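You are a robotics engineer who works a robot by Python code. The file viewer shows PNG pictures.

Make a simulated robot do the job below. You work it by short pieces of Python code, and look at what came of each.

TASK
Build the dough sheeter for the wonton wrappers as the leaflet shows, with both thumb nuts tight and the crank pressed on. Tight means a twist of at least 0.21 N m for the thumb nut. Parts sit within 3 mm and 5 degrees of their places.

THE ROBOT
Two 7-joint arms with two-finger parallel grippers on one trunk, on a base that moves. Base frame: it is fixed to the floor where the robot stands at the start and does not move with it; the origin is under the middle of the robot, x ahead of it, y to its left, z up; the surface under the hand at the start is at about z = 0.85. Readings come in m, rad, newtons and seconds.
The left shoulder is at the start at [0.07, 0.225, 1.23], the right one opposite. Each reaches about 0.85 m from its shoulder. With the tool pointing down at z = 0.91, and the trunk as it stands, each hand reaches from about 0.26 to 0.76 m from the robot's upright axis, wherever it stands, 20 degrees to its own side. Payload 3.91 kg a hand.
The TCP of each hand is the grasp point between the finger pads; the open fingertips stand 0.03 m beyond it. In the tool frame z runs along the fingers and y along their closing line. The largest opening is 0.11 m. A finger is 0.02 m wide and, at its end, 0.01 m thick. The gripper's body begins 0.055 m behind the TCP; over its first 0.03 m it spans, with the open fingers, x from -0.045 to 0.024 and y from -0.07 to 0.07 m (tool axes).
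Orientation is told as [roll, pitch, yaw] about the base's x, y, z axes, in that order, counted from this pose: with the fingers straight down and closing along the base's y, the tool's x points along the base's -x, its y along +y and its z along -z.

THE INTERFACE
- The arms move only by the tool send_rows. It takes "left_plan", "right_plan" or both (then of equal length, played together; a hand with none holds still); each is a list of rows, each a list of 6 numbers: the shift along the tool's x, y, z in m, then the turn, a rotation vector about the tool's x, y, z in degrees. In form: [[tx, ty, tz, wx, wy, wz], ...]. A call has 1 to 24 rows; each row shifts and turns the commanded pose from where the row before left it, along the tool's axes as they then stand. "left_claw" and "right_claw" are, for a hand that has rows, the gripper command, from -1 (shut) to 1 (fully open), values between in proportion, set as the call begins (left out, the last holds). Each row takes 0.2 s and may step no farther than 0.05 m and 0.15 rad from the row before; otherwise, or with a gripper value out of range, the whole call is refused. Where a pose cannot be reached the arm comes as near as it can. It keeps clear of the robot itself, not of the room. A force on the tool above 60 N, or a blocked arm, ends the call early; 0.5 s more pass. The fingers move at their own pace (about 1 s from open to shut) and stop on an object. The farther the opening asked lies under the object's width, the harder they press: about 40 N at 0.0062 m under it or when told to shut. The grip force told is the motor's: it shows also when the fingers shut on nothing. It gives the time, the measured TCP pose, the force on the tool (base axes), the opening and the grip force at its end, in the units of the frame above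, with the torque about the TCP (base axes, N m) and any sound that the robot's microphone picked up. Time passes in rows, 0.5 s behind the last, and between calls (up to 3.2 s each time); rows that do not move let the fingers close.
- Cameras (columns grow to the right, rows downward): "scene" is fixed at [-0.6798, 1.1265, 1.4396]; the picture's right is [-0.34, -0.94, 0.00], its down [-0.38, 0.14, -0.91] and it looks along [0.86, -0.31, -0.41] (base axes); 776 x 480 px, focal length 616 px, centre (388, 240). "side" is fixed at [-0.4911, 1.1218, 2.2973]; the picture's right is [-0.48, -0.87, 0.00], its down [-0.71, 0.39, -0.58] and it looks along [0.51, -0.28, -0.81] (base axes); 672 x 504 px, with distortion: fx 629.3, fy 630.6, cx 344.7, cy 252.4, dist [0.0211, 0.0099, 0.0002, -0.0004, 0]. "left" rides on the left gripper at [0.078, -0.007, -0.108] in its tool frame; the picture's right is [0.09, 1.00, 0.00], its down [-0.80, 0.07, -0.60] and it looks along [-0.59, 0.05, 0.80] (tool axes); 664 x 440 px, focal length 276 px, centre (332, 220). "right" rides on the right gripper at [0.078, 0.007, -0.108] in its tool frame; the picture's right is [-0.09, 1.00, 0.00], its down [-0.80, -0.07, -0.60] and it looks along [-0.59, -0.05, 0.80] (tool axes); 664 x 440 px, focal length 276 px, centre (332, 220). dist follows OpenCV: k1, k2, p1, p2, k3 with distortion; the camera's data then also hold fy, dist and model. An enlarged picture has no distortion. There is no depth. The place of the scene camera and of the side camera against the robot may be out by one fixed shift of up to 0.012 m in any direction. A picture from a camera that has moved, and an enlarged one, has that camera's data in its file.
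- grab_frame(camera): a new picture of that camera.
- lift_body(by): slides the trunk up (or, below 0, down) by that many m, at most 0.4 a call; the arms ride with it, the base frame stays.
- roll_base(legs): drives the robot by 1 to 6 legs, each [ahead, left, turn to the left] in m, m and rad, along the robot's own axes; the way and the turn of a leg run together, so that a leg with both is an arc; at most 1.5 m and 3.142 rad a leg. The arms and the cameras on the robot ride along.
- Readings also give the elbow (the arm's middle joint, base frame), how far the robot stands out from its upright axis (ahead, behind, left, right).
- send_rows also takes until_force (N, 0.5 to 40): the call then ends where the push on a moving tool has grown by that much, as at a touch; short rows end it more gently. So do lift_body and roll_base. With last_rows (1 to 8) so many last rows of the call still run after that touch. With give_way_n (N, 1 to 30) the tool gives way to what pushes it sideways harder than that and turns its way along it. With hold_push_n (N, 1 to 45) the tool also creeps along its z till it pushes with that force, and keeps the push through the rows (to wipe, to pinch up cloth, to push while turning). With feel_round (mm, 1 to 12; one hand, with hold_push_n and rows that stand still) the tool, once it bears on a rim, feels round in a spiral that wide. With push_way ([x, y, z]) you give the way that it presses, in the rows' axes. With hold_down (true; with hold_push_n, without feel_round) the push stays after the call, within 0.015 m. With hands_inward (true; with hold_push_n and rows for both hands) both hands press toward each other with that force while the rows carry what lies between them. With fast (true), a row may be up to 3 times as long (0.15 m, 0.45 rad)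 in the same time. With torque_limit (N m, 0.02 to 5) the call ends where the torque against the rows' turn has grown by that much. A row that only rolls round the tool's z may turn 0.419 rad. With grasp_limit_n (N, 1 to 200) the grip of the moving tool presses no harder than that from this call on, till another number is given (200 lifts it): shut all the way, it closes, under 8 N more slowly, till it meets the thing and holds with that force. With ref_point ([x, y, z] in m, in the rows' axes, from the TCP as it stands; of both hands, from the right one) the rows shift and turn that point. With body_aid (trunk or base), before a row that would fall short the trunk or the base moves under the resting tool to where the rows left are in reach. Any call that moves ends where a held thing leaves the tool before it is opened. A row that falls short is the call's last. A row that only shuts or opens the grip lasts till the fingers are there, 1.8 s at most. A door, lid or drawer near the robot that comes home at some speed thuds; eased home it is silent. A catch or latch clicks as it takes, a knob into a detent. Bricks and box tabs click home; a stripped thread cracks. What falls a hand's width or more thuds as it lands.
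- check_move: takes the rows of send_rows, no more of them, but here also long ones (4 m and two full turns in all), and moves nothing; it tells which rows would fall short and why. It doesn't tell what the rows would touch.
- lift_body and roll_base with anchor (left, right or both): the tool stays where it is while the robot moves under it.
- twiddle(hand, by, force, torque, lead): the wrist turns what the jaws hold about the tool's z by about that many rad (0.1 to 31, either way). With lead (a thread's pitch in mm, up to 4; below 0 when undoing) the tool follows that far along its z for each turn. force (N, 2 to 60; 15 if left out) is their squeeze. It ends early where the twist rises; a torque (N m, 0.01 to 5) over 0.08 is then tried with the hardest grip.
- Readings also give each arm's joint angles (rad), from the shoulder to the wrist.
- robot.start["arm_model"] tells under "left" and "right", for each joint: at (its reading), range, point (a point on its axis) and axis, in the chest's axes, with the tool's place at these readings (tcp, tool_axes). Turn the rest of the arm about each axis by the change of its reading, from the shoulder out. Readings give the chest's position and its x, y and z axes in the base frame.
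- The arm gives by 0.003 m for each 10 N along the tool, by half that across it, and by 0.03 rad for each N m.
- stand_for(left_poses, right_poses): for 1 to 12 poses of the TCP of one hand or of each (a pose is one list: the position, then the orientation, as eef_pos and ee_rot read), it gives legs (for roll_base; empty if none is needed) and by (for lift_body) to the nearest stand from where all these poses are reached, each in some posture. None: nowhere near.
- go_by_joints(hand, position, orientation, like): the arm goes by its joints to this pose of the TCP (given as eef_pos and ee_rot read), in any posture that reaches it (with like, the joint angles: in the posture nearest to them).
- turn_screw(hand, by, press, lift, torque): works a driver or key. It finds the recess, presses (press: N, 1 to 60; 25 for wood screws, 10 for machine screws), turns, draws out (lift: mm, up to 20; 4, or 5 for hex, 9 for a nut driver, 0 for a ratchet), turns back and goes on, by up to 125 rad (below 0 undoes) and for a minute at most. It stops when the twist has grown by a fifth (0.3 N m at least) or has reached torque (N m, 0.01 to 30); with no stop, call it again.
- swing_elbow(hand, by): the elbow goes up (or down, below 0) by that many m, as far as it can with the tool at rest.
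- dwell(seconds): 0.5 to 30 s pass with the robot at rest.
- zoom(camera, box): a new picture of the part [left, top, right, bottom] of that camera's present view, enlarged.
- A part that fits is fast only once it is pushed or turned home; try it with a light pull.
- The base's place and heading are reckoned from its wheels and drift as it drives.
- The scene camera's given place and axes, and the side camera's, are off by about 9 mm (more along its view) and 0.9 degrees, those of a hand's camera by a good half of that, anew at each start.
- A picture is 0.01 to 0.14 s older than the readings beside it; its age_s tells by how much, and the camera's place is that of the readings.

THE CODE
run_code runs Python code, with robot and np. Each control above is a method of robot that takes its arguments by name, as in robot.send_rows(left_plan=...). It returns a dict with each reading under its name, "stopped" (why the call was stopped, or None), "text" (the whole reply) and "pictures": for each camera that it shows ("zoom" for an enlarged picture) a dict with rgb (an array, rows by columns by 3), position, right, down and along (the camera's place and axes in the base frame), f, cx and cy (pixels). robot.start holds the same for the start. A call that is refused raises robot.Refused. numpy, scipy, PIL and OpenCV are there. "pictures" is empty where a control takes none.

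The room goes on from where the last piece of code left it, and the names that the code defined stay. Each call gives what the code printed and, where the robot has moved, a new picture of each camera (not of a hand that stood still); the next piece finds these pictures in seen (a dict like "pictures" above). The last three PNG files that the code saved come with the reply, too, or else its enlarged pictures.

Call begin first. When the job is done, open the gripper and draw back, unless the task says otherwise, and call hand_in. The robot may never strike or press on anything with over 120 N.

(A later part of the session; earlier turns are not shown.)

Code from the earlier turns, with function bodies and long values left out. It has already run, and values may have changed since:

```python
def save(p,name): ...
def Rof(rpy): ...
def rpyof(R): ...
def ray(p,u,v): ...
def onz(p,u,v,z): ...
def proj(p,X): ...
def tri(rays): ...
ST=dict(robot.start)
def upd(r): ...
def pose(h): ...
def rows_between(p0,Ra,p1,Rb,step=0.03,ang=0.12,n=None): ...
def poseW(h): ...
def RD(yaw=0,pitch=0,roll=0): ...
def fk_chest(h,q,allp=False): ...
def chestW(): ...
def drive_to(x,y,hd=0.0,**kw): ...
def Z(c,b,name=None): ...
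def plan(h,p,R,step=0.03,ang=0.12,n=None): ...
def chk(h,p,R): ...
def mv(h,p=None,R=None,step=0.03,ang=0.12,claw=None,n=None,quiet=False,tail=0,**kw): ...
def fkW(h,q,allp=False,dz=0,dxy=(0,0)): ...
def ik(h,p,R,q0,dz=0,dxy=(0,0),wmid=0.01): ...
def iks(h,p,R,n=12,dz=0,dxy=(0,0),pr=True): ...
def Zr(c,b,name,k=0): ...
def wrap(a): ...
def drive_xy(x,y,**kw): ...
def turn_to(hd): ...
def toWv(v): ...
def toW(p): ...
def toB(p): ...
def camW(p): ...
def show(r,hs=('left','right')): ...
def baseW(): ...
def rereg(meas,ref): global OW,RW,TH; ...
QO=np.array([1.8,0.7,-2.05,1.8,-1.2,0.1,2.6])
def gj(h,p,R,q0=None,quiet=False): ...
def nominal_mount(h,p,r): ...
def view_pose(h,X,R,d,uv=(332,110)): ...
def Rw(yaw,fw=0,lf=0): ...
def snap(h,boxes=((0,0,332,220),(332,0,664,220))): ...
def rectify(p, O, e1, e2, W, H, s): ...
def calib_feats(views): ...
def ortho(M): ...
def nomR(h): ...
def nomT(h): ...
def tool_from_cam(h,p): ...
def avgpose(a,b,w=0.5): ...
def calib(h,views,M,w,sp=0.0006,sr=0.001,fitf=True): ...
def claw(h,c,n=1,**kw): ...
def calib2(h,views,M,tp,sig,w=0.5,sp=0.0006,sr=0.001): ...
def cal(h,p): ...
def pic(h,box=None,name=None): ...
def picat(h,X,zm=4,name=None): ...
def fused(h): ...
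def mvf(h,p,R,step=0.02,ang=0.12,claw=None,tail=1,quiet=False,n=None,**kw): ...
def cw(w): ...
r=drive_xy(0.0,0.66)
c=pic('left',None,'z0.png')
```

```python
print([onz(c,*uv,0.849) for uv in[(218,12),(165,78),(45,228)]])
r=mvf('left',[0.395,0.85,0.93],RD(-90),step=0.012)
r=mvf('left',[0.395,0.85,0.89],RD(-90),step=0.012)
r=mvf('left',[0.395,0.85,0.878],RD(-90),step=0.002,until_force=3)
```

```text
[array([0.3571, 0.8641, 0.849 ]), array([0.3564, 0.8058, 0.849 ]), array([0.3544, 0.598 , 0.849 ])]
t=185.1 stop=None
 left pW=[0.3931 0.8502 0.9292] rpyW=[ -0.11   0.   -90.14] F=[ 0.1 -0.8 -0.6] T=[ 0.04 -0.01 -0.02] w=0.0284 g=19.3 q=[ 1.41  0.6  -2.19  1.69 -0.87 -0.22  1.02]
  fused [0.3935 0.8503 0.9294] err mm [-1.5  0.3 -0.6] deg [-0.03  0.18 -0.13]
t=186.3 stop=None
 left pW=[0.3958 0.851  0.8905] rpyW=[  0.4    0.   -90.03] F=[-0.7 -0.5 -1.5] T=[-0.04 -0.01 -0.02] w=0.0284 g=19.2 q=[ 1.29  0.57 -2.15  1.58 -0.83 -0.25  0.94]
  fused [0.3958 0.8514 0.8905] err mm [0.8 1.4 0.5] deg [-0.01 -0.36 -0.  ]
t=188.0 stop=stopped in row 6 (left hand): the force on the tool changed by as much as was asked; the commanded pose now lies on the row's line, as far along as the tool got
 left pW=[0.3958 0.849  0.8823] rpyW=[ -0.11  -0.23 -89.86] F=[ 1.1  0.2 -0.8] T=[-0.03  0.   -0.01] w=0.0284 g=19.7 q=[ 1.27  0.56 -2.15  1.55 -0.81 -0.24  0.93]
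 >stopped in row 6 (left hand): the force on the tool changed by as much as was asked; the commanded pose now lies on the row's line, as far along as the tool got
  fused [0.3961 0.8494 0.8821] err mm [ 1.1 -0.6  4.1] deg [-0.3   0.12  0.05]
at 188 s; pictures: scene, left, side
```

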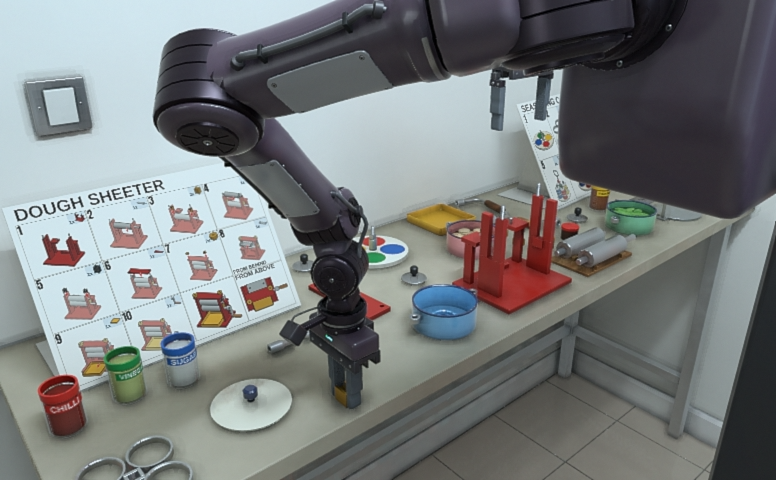

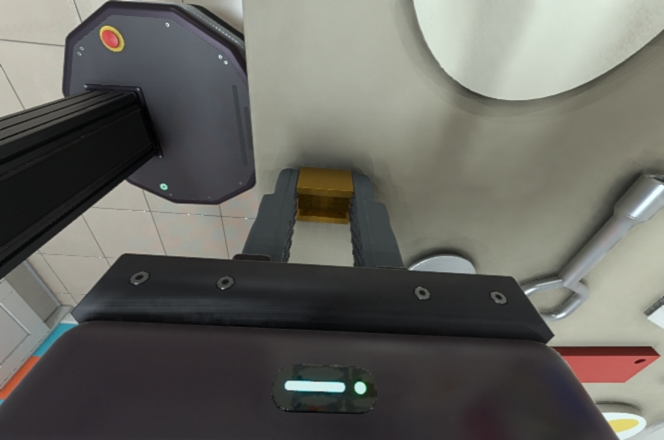

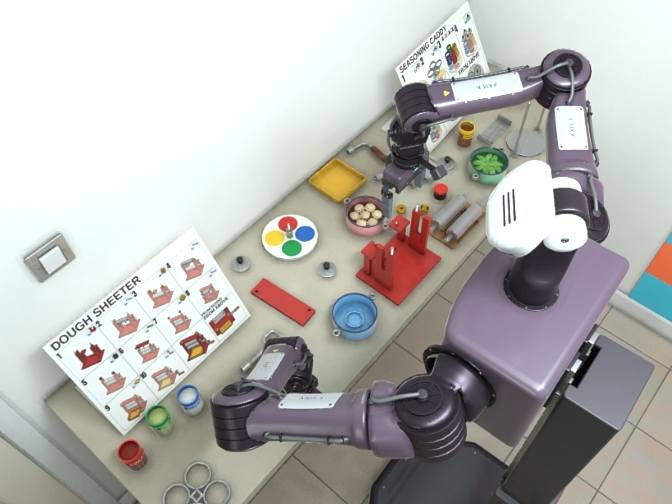

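```python
r=claw('left',cw(0.048),4)
r=mvf('left',[0.395,0.85,0.925],None,quiet=True)
r=mvf('left',[0.395,0.85,0.925],RD(0))
A1=picat('left',[0.395,0.85,0.865],4,'z0.png')
for dz,dx in((0,0),(-0.12,0),(-0.12,-0.08),(-0.2,-0.1)):
    print(dz,dx)
    q=np.array(ST['left_joint angles'])
    for f in(0,30,60,90):
        R=Rw(0,f);q,e,m=ik('left',np.array([0.395,0.85,0.865])-0.02*R[:,2],R,q,dz=dz,dxy=(dx,0));print(f,q.round(2),round(e,3),round(m,2))
```

```text
t=193.6 stop=None
 left pW=[0.395  0.8515 0.9242] rpyW=[ 0.06 -0.11  0.27] F=[-0.3  0.5 -0.4] T=[-0.02 -0.01  0.02] w=0.0484 g=0.1 q=[ 1.13  0.7  -1.81  1.65 -1.06 -0.37  2.42]
  fused [0.3958 0.8514 0.9242] err mm [ 0.8  1.4 -0.8] deg [ 0.08 -0.19  0.27]
0 0
0 [ 0.8   0.67 -1.45  1.48 -1.1  -0.53  2.17] 0.0 0.37
30 [ 0.09  0.81 -1.04  1.78  0.04 -0.87  1.15] 0.0 0.73
60 [-0.23  0.58 -0.95  1.56  0.76 -0.22  0.6 ] 0.0 0.71
90 [-0.29  0.14 -0.55  1.02  0.76  0.74  0.53] 0.0 0.54
-0.12 0
0 [ 1.36  0.76 -1.87  1.84 -1.18 -0.26  2.58] 0.0 0.29
30 [ 0.08  0.95 -0.79  2.15 -0.48 -1.07  1.54] 0.0 0.37
60 [-0.28  0.79 -0.95  2.03  0.86 -0.47  0.45] 0.0 0.49
90 [-0.47  0.43 -0.69  1.65  0.83  0.39  0.4 ] 0.0 0.63
-0.12 -0.08
0 [ 1.4   0.61 -1.86  1.53 -1.17 -0.12  2.44] 0.0 0.29
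30 [ 0.39  0.83 -0.88  1.91 -0.74 -0.98  1.72] 0.0 0.6
60 [ 0.01  0.78 -1.02  1.89  0.7  -0.6   0.63] 0.0 0.63
90 [-0.27  0.39 -0.67  1.54  0.75  0.29  0.42] 0.0 0.72
-0.2 -0.1
0 [ 1.68  0.59 -2.    1.6  -1.2   0.08  2.54] 0.0 0.27
30 [ 1.07  0.91 -1.37  1.99 -1.1  -0.77  2.35] 0.001 0.36
60 [ 0.3   0.95 -1.2   2.08  0.68 -0.85  0.77] 0.0 0.43
90 [-0.26  0.5  -0.68  1.81  0.75  0.07  0.34] 0.0 0.7
at 194 s; pictures: scene, left, side, z0.png
```

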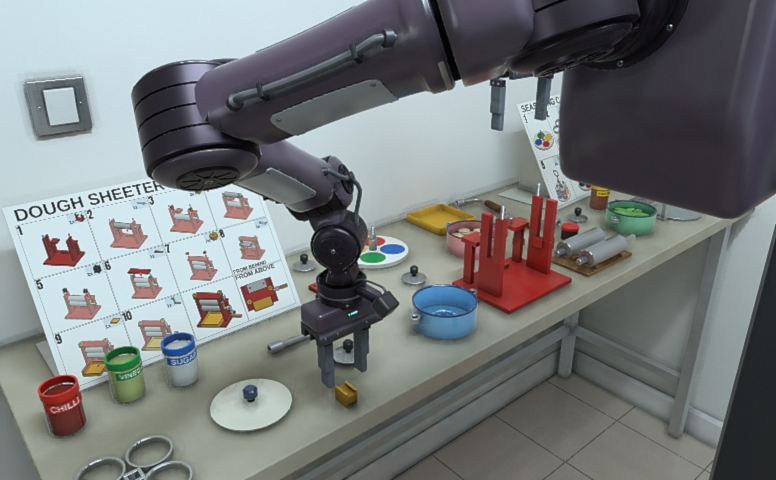

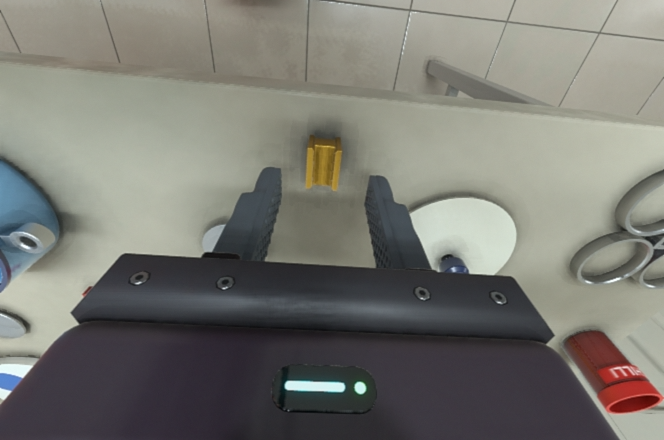

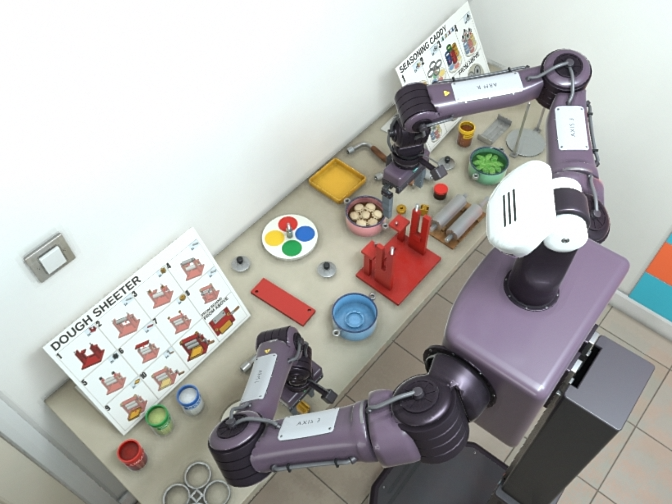

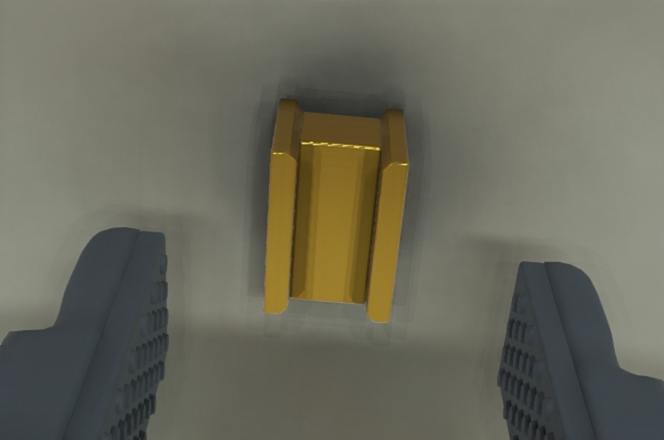

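```python
P=np.array([onz(A1,*uv,0.873) for uv in[(272,153),(409,163),(264,312),(389,323)]]);print(P);BB=P.mean(0);print(BB)
r=mvf('left',[BB[0],BB[1],0.8835],RD(0),step=0.01,until_force=8)
r=claw('left',-1,6,grasp_limit_n=20);show(r,('left',))
G1=pic('left',[270,150,380,223],'z0.png')
r=mvf('left',fused('left')[0]+[0,0,0.005],None,tail=8)
G2=pic('left',[270,150,380,223],'z1.png')
p0,Ra=fused('left');cen=p0+Ra@[0,0,0.021]+[0,0,0.01]
def arc_rows(h,cen,off,Rs):
    p,R=fused(h);rows=[]
    for Rn in Rs:
        pn=cen-Rn@np.array(off);rows+=rows_between(p,R,pn,Rn,n=1);p,R=pn,Rn
    return rows
rows=arc_rows('left',cen,[0,0,0.021],[Rw(0,f) for f in np.linspace(0,90,19)])
print(robot.check_move(left_plan=rows)['text'])
```

```text
[[0.3821 0.8398 0.873 ]
 [0.3817 0.8608 0.873 ]
 [0.4098 0.8397 0.873 ]
 [0.4101 0.8607 0.873 ]]
[0.3959 0.8503 0.873 ]
t=195.7 stop=None
 left pW=[0.3937 0.8508 0.885 ] rpyW=[0.17 0.   0.04] F=[-0.2  0.7 -0.1] T=[-0.02 -0.04  0.  ] w=0.0484 g=0.1 q=[ 1.08  0.65 -1.86  1.53 -0.96 -0.37  2.36]
  fused [0.3941 0.8513 0.8845] err mm [-1.8  1.   1. ] deg [ 0.14 -0.01  0.02]
t=198.7 stop=None
 left pW=[0.394  0.8512 0.8851] rpyW=[ 0.29  0.4  -0.02] F=[-0.8  0.2  0.1] T=[ 0.    0.   -0.05] w=0.0205 g=18.3 q=[ 1.08  0.64 -1.85  1.52 -0.97 -0.36  2.36]
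t=200.6 stop=None
 left pW=[0.3965 0.8497 0.8889] rpyW=[ 0.29  0.4  -0.02] F=[-1.   0.2 -0.4] T=[-0.    0.01  0.02] w=0.0205 g=18.5 q=[ 1.09  0.65 -1.85  1.54 -0.98 -0.36  2.37]
  fused [0.3962 0.8501 0.8888] err mm [ 1.2 -1.8 -0.7] deg [-0.01  0.03 -0.03]
every row is in reach
at 201 s; pictures: scene, left, side, z0.png, z1.png
```

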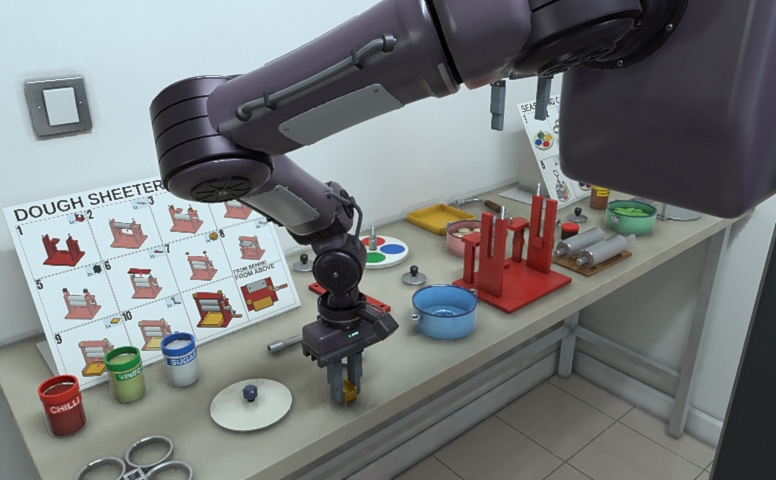

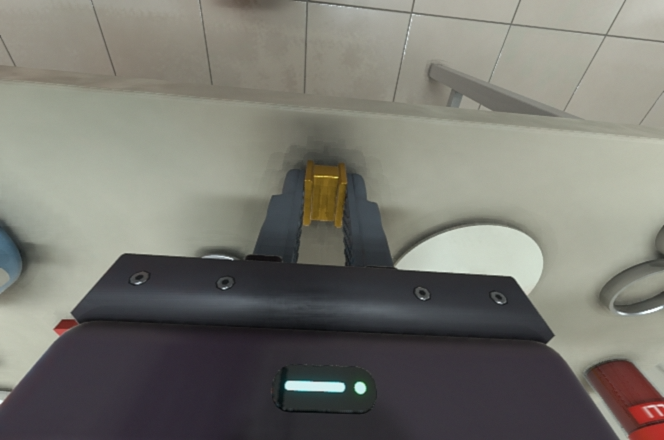

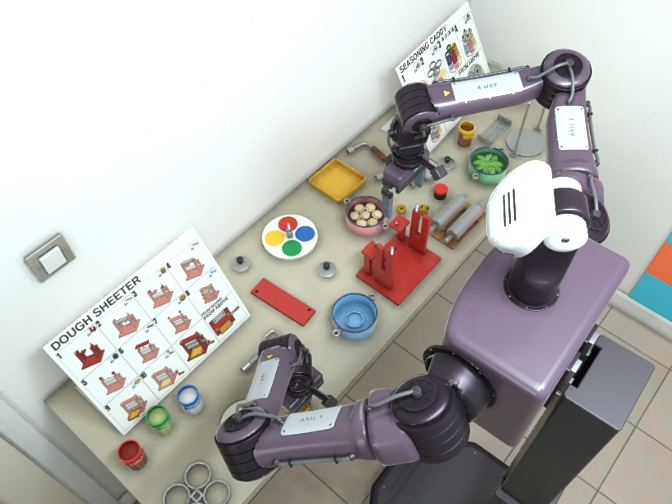

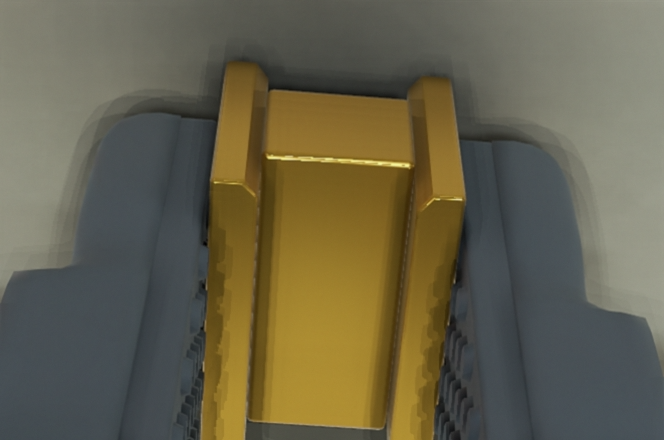

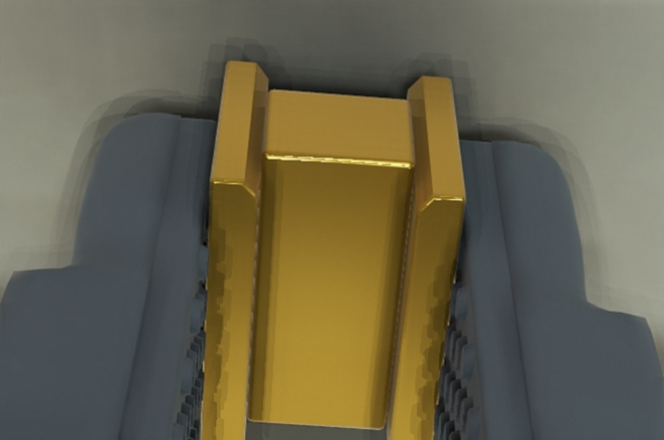

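```python
r=upd(robot.send_rows(left_plan=rows[:10],until_force=10));show(r,('left',))
if not r['stopped']:
    r=upd(robot.send_rows(left_plan=rows[10:]+[[0]*6],until_force=10));show(r,('left',))
G2=pic('left',[270,150,380,223],'z1.png')
Z('scene',[310,350,440,430],'z0.png');
```

```text
t=203.3 stop=None
 left pW=[0.382  0.8514 0.8929] rpyW=[ -0.4  -45.15  -0.07] F=[-0.5  0.2 -1.6] T=[-0.04  0.02  0.01] w=0.0205 g=18.8 q=[ 0.96  0.74 -2.37  1.77  0.7  -0.95  1.54]
t=205.7 stop=None
 left pW=[0.3766 0.8496 0.8796] rpyW=[ -3.24 -89.93   2.83] F=[-0.7  0.4 -1. ] T=[0.   0.01 0.01] w=0.0205 g=18.8 q=[ 0.07  0.32 -1.53  0.82  1.46  0.03  1.08]
at 206 s; pictures: scene, left, side, z1.png, z0.png
```

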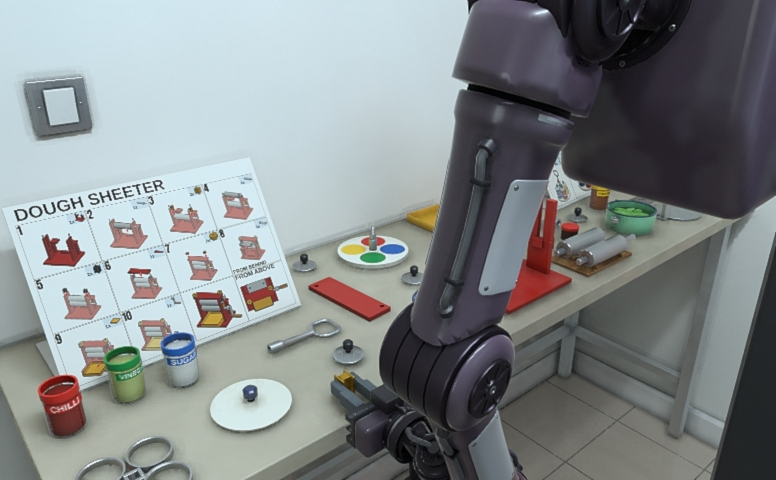

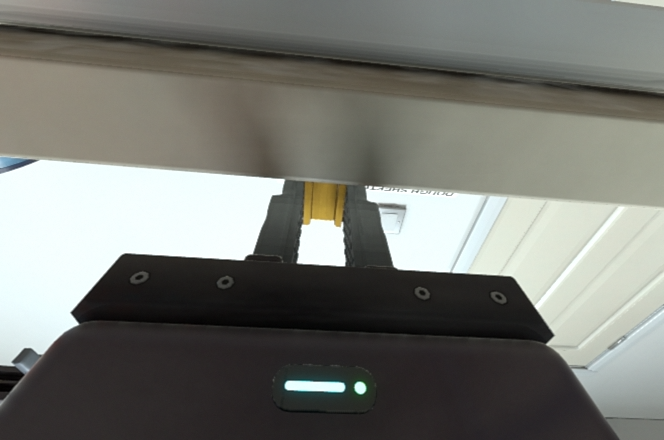

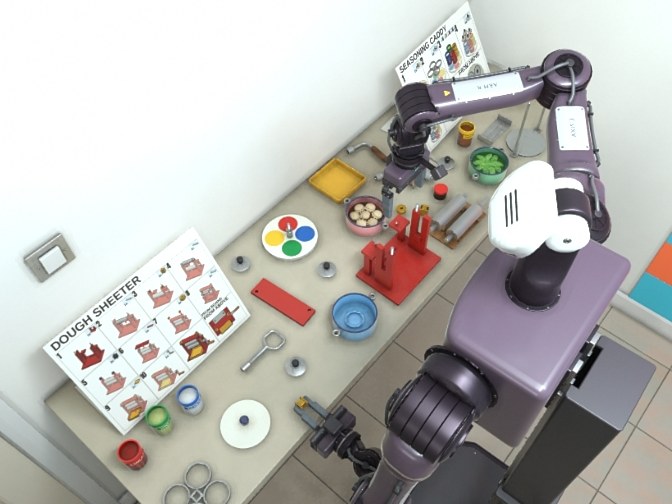

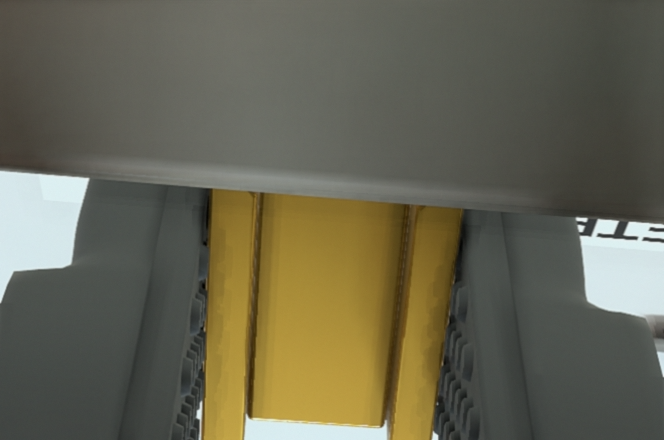

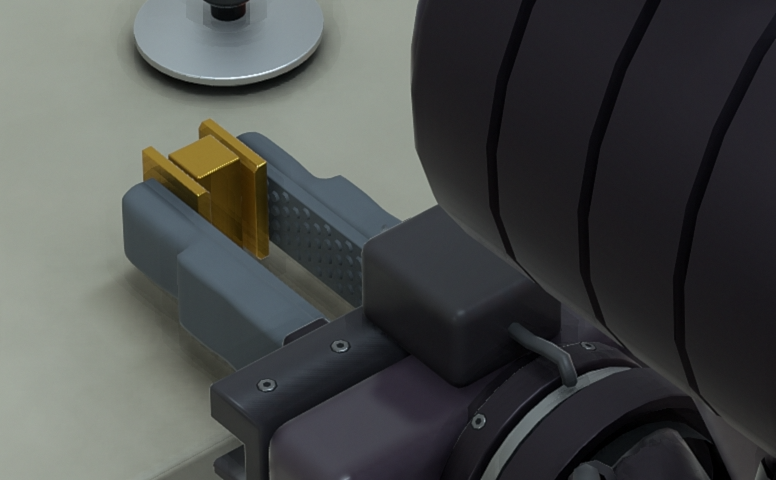

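```python
p0,Ra=fused('left')
r=mvf('left',[p0[0],p0[1],0.858],Rw(0,90),step=0.002,until_force=4)
if r['stopped']:
    r=claw('left',cw(0.045),4)
    p0,Ra=fused('left')
    r=mvf('left',p0+[-0.01,0,0.035],None,step=0.01)
Z('scene',[310,350,440,430],'z0.png');
```

```text
t=208.2 stop=stopped in row 10 (left hand): the force on the tool changed by as much as was asked; the commanded pose now lies on the row's line, as far along as the tool got
 left pW=[0.3758 0.8491 0.8655] rpyW=[-123.76  -89.84  123.63] F=[ 0.2  0.2 -1.5] T=[-0.01  0.02 -0.03] w=0.0205 g=19.5 q=[-0.04  0.24 -1.22  0.75  1.34  0.31  1.03]
 >stopped in row 10 (left hand): the force on the tool changed by as much as was asked; the commanded pose now lies on the row's line, as far along as the tool got
  fused [0.3756 0.8497 0.864 ] err mm [-0.9 -0.3  6. ] deg [-0.13 -0.09 -0.08]
t=211.4 stop=None
 left pW=[0.365  0.849  0.8997] rpyW=[-110.01  -89.9   109.88] F=[ 0.  -1.1  0.1] T=[-0.03  0.01  0.01] w=0.0447 g=0.1 q=[-0.12  0.39 -1.18  1.09  1.29  0.29  0.85]
  fused [0.3649 0.8493 0.8991] err mm [-0.4 -0.9  1.2] deg [-0.05 -0.04 -0.02]
at 211 s; pictures: scene, left, side, z0.png
```

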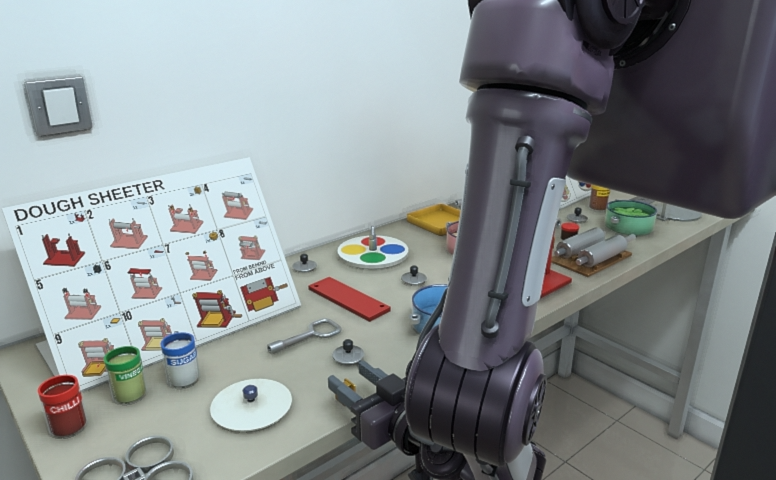

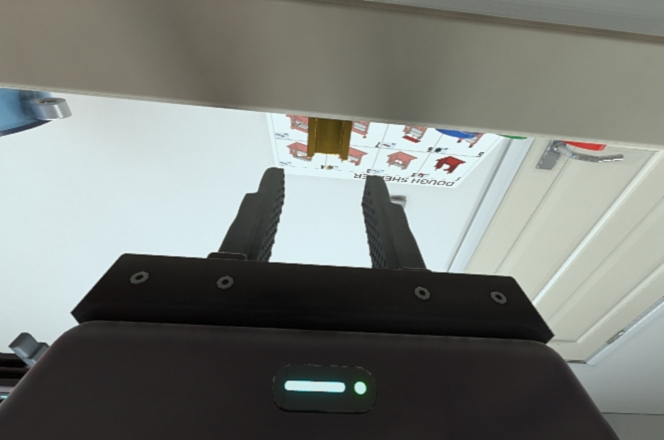

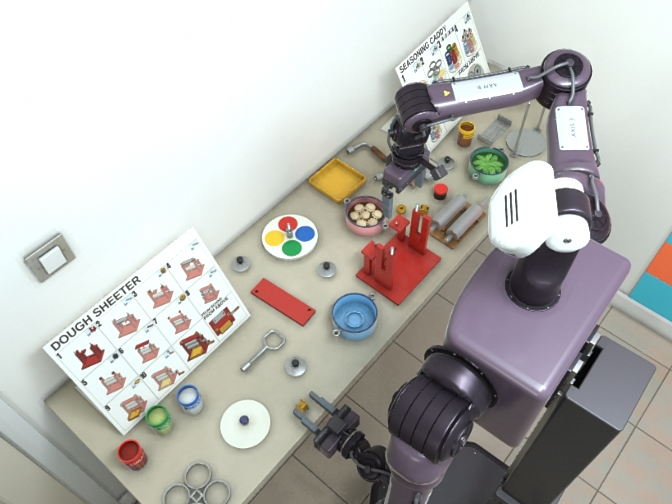

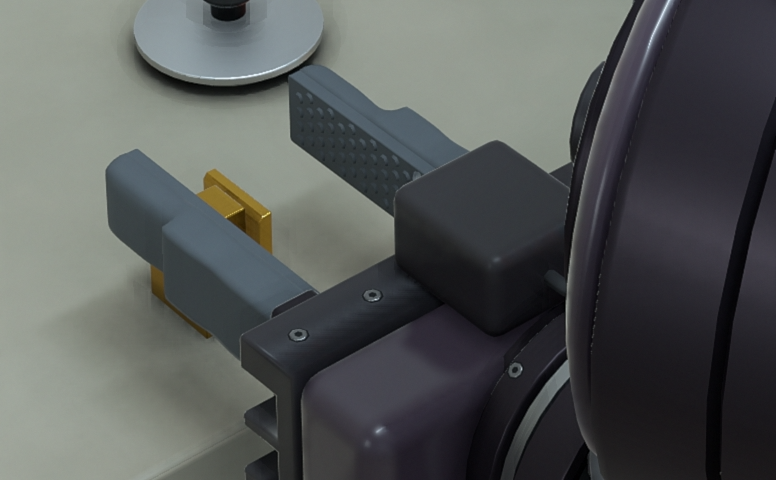

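```python
p0,Ra=fused('left')
r=mvf('left',p0+[0,0,0.03],None,quiet=True)
rows=arc_rows('left',np.array([0.395,0.85,0.92]),[0,0,0.03],[Rw(0,f) for f in np.linspace(88,0,17)])
print(robot.check_move(left_plan=rows)['text'])
r=upd(robot.send_rows(left_plan=rows+[[0]*6]));show(r,('left',))
r=mvf('left',[0.396,0.85,0.925],RD(0))
A1=picat('left',[0.396,0.85,0.868],4,'z0.png')
```

```text
every row is in reach
t=216.2 stop=None
 left pW=[0.3957 0.8498 0.9511] rpyW=[-0.11 -0.06  0.21] F=[-0.1  0.3 -0.8] T=[ 0.02 -0.01 -0.02] w=0.0447 g=0.1 q=[-0.04 -0.16  0.19  1.7  -1.19 -1.73  0.95]
t=217.1 stop=None
 left pW=[0.3953 0.8517 0.9254] rpyW=[-0.11 -0.06  0.21] F=[-0.4 -0.3  0.4] T=[ 0.    0.01 -0.01] w=0.0447 g=0.1 q=[-0.04 -0.04  0.09  1.63 -1.15 -1.6   1.03]
  fused [0.3952 0.8518 0.9256] err mm [-0.8  1.8  0.6] deg [-0.14 -0.08  0.19]
at 217 s; pictures: scene, left, side, z0.png
```

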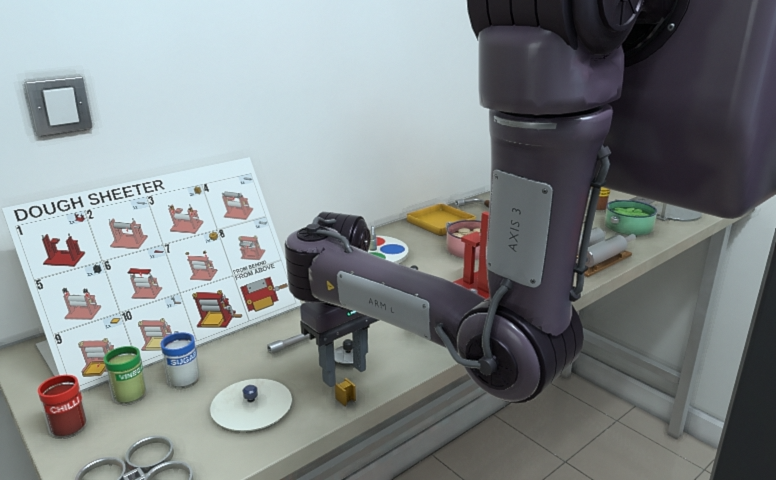

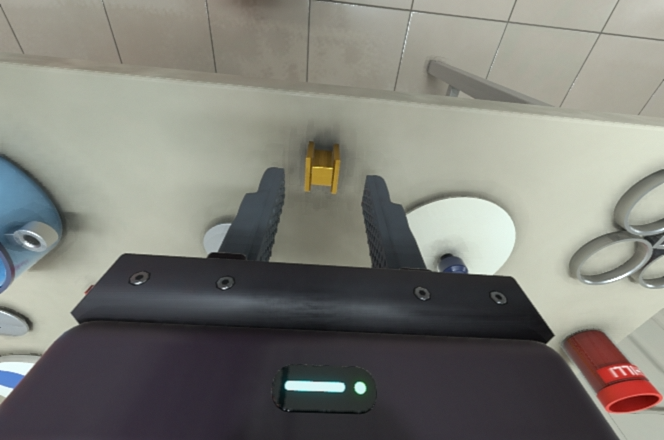

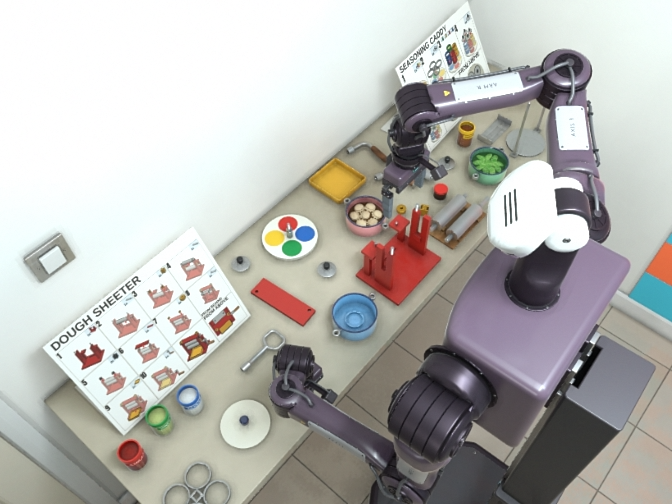

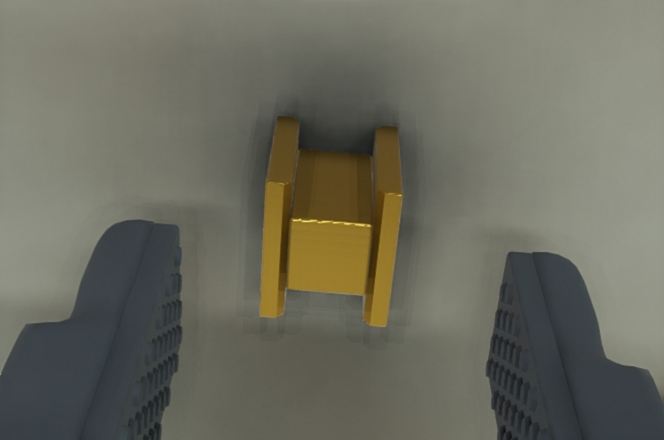

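```python
r=mvf('left',[0.40,0.86,1.02],RD(0),quiet=True,claw=1)
r=gj('left',[0.42,0.90,1.2],RD(0),QO)
print(ST['stands out'],toW(ST['right_elbow']))
b=baseW()
for rel in([0.45,-0.05,1.22],[0.5,-0.15,1.22],[0.55,-0.3,1.2],[0.55,-0.3,0.89]):
    print(rel);iks('right',[b[0]+rel[0],b[1]+rel[1],rel[2]],RD(20),n=8)
print(b)
```

```text
ik [ 2.15  0.87 -2.17  2.03 -1.28  0.27  2.63] 0.0004 0.18
t=224.5 stop=None
 left pW=[0.4213 0.9004 1.2   ] rpyW=[-0.   -0.06 -0.02] F=[ 1.2 -0.   0. ] T=[-0.02  0.01 -0.02] w=0.11 g=0.2 q=[ 2.21  0.84 -2.23  2.05 -1.24  0.29  2.66]
[0.499, 0.265, 0.514, 0.539] [0.2504 0.2074 1.5066]
[0.45, -0.05, 1.22]
right [ 2.12  0.36 -2.05  1.85 -1.18  0.41  2.71] margin 0.29 elbow [0.33 0.36 1.57]
[0.5, -0.15, 1.22]
right [ 2.14  0.56 -2.17  1.77 -1.21  0.41  2.39] margin 0.25 elbow [0.31 0.3  1.56]
right [-1.03  2.57  1.01  1.76 -1.24  0.39  2.38] margin 0.00 elbow [0.31 0.3  1.56]
[0.55, -0.3, 1.2]
right [ 2.08  0.78 -2.25  1.51 -1.29  0.37  1.91] margin 0.18 elbow [0.29 0.24 1.53]
right [-0.9   2.47  0.6   1.56 -1.06  0.51  2.03] margin 0.10 elbow [0.29 0.27 1.57]
right [ 2.06 -0.38  2.2   1.54  1.15  0.46 -3.  ] margin 0.00 elbow [0.33 0.54 1.55]
[0.55, -0.3, 0.89]
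right [ 0.42  0.26  0.06  0.93 -0.83 -1.29  0.33] margin 0.64 elbow [0.22 0.37 1.17]
right [ 1.03  0.59 -1.56  0.83 -1.05 -0.13  1.46] margin 0.41 elbow [0.31 0.29 1.3 ]
right [ 0.94 -0.25  1.32  0.78  1.15 -0.46 -2.23] margin 0.15 elbow [0.32 0.5  1.26]
[-0.0032  0.6613  0.0387]
at 224 s; pictures: scene, left, side
```

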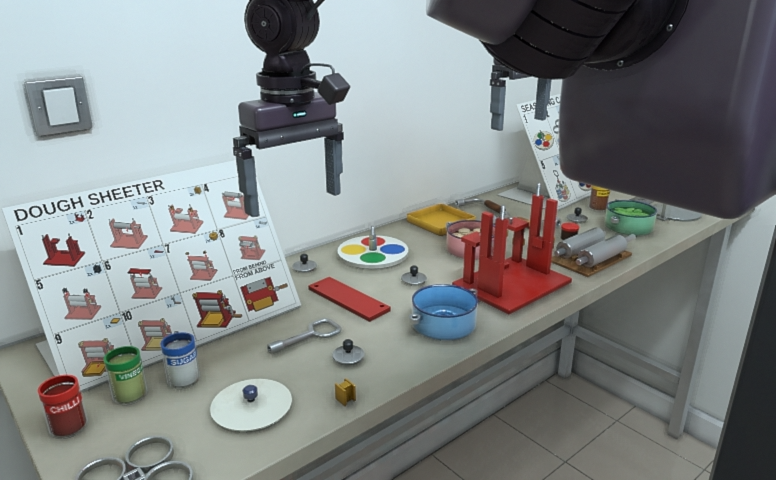

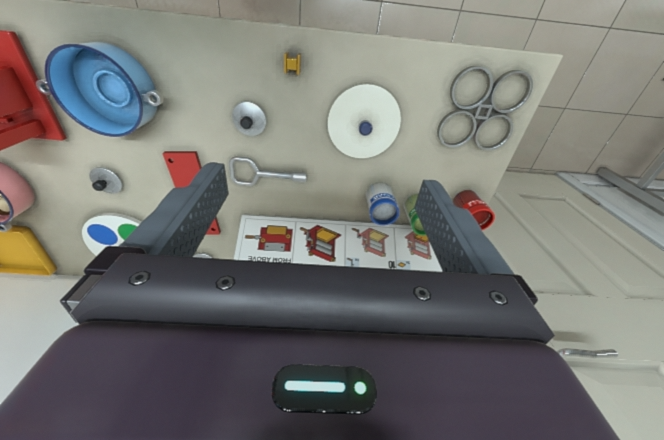

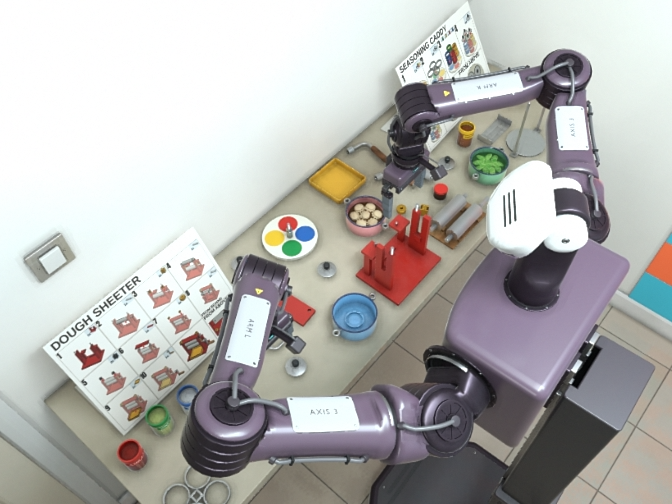

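```python
r=mv('right',[0.5,0.661-0.2,1.24],RD(0),quiet=True)
r=drive_xy(-0.0,0.12);show(r);print(ST['stands out'],toW(ST['right_elbow']))
c=pic('right',None,'z0.png')
```

```text
base [0.0028 0.1233 0.0337] None
t=229.5 stop=None
 left pW=[0.4233 0.3626 1.2007] rpyW=[ 0.11 -0.11 -0.24] F=[0.1 0.7 0.3] T=[-0.01  0.03 -0.03] w=0.11 g=0.1 q=[ 2.21  0.84 -2.23  2.05 -1.24  0.29  2.66]
 right pW=[ 0.5025 -0.0776  1.2388] rpyW=[-0.17 -0.06 -0.02] F=[-0.2  0.2 -1.4] T=[ 0.    0.01 -0.02] w=0.1098 g=0.1 q=[ 2.18  0.7  -2.15  1.77 -1.32  0.4   2.59]
[0.547, 0.265, 0.514, 0.487] [ 0.2871 -0.2714  1.5586]
at 230 s; pictures: scene, right, left, side, z0.png
```

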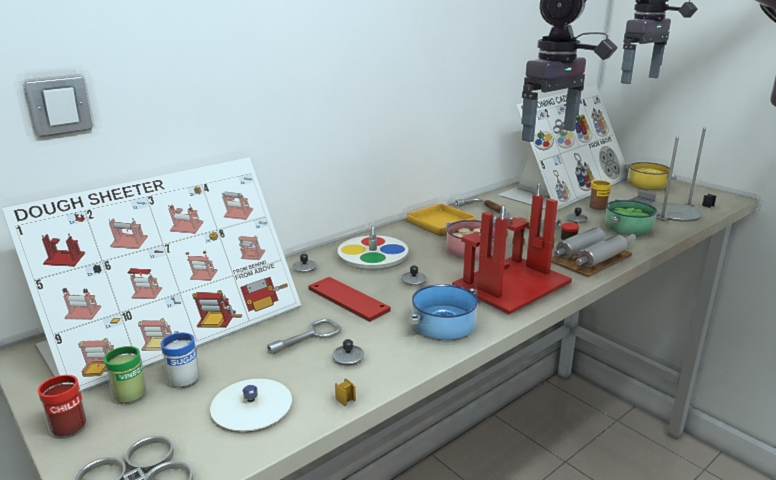

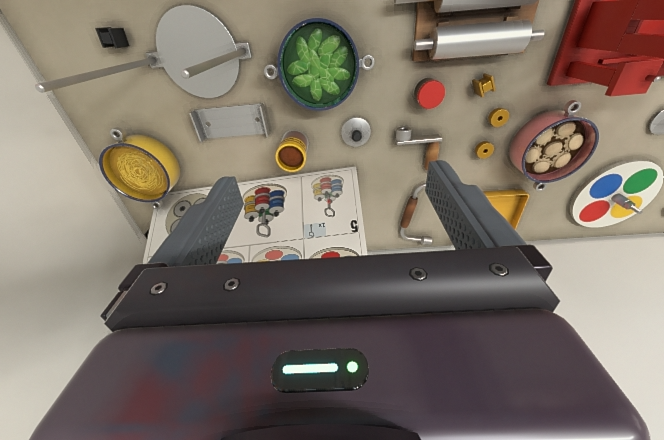

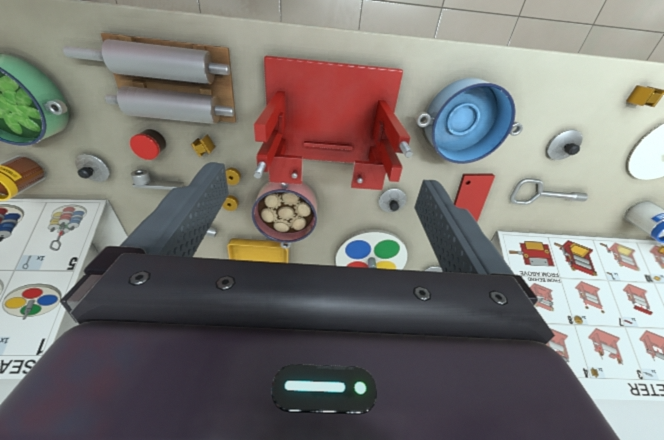

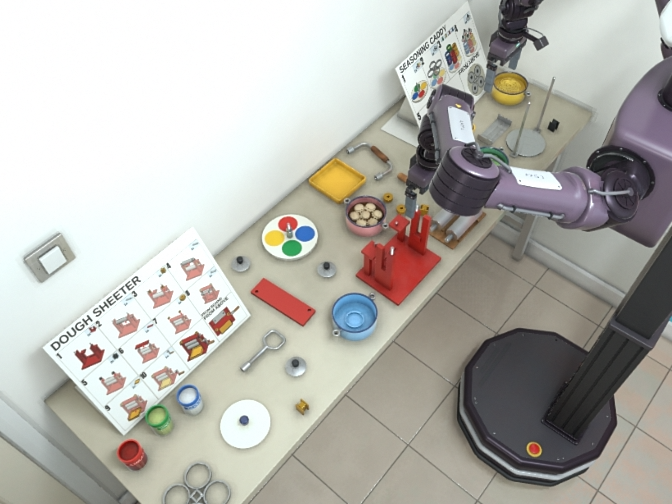

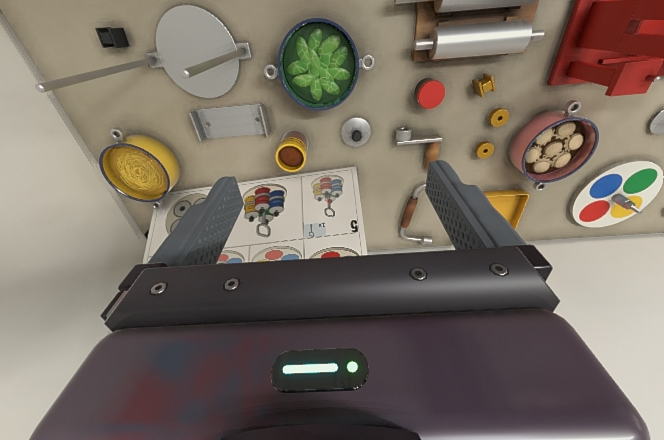

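```python
pic('right',[380,55,520,148],'z0.png');pic('left',[100,100,250,200],'z1.png')
a=onz(c,42,88,0.849);print('right end',onz(c,0,3,0.849),onz(c,143,262,0.849),onz(c,112,37,0.863),onz(c,137,168,0.89))
chk('right',[0.56,-0.33,1.22],RD(0))
r=mv('right',[0.56,-0.2,1.22],RD(0));print(ST['stands out'],toW(ST['right_elbow']))
r=mv('right',[0.56,-0.33,1.22],RD(0));print(ST['stands out'],toW(ST['right_elbow']))
pic('right',[100,0,400,200],'z2.png');
```

```text
right end [ 0.3676 -0.5492  0.849 ] [ 0.8907 -0.6018  0.849 ] [ 0.4208 -0.4009  0.863 ] [ 0.6176 -0.4496  0.89  ]
every row is in reach
t=231.7 stop=None
 right pW=[ 0.5577 -0.1977  1.2217] rpyW=[-0.17 -0.06 -0.02] F=[-0.1 -0.5  0. ] T=[ 0.04 -0.02  0.  ] w=0.1098 g=0.0 q=[ 2.15  0.78 -2.31  1.45 -1.31  0.43  2.18]
[0.598, 0.265, 0.515, 0.504] [ 0.2787 -0.2878  1.539 ]
t=233.3 stop=None
 right pW=[ 0.5624 -0.3309  1.2182] rpyW=[0.23 0.06 0.16] F=[ 0.4  0.2 -0.3] T=[ 0.    0.   -0.01] w=0.1098 g=0.2 q=[ 2.15  0.85 -2.48  1.16 -1.3   0.52  1.81]
[0.591, 0.265, 0.514, 0.546] [ 0.2672 -0.3069  1.5312]
at 233 s; pictures: scene, right, side, z0.png, z1.png, z2.png
```

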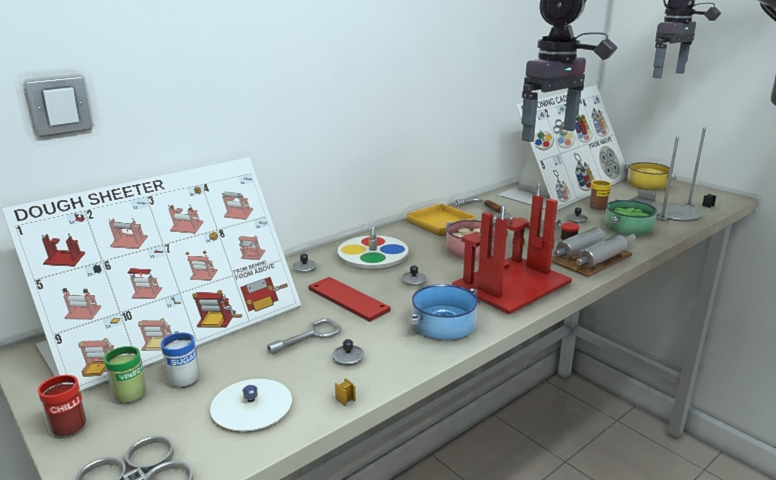

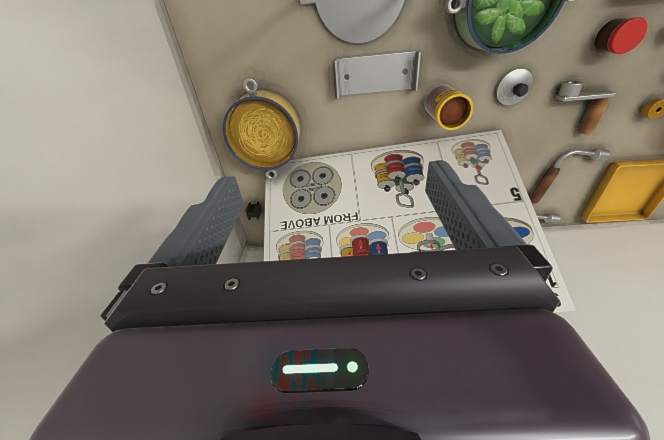

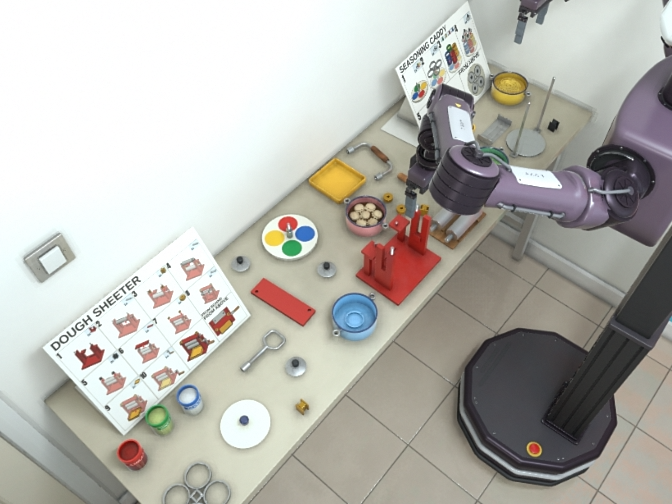

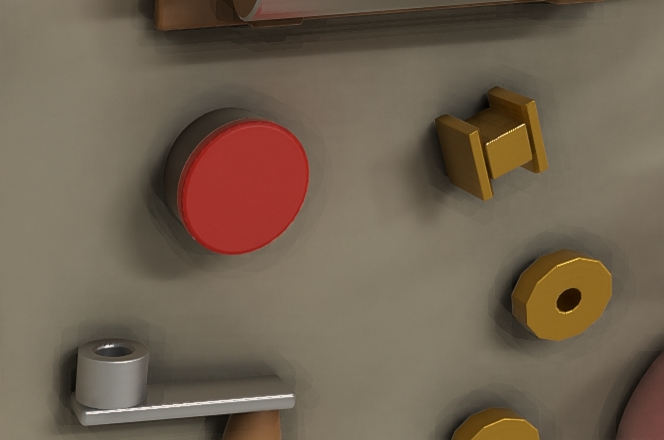

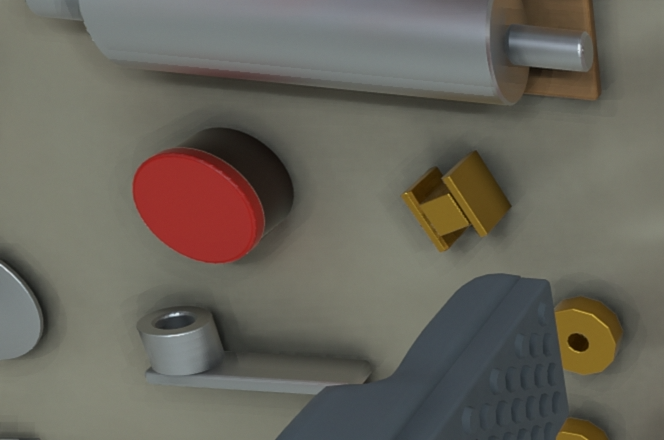

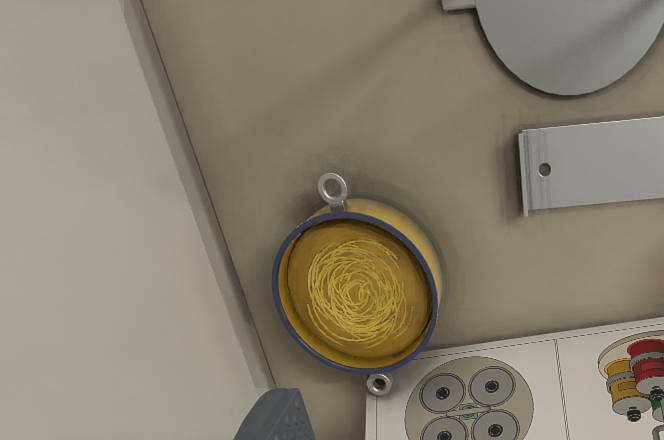

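```python
c1=pic('right',None)
C1=pic('right',[200,160,330,246],'z0.png')
C1b=pic('right',[170,120,400,272],'z1.png')
print(onz(c1,254,210,0.87))
```

```text
[ 0.7845 -0.5073  0.87  ]
at 233 s; pictures: z0.png, z1.png
```

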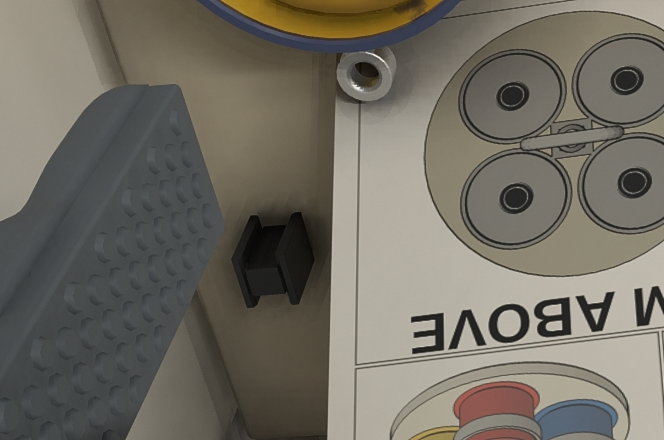

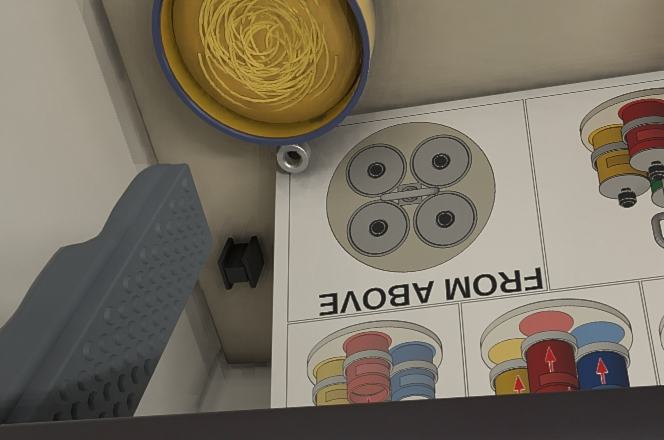

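```python
R=Rw(0,15,-15)
chk('right',[0.58,-0.45,1.16],R)
r=mv('right',[0.58,-0.45,1.16],R,step=0.015,until_force=6);print(ST['stands out'],toW(ST['right_elbow']))
c2=pic('right',None)
C2=picat('right',[0.785,-0.507,0.865],5,'z0.png')
C2b=picat('right',[0.785,-0.507,0.865],2,'z1.png')
```

```text
every row is in reach
t=239.8 stop=None
 right pW=[ 0.5805 -0.4494  1.1595] rpyW=[-15.41 -14.5    3.88] F=[-0.5  0.6  0. ] T=[-0.   -0.01 -0.01] w=0.1098 g=0.1 q=[ 1.86  1.13 -2.13  1.12 -1.1  -0.03  1.58]
[0.589, 0.265, 0.513, 0.667] [ 0.2271 -0.3544  1.4642]
at 240 s; pictures: scene, right, side, z0.png, z1.png
```

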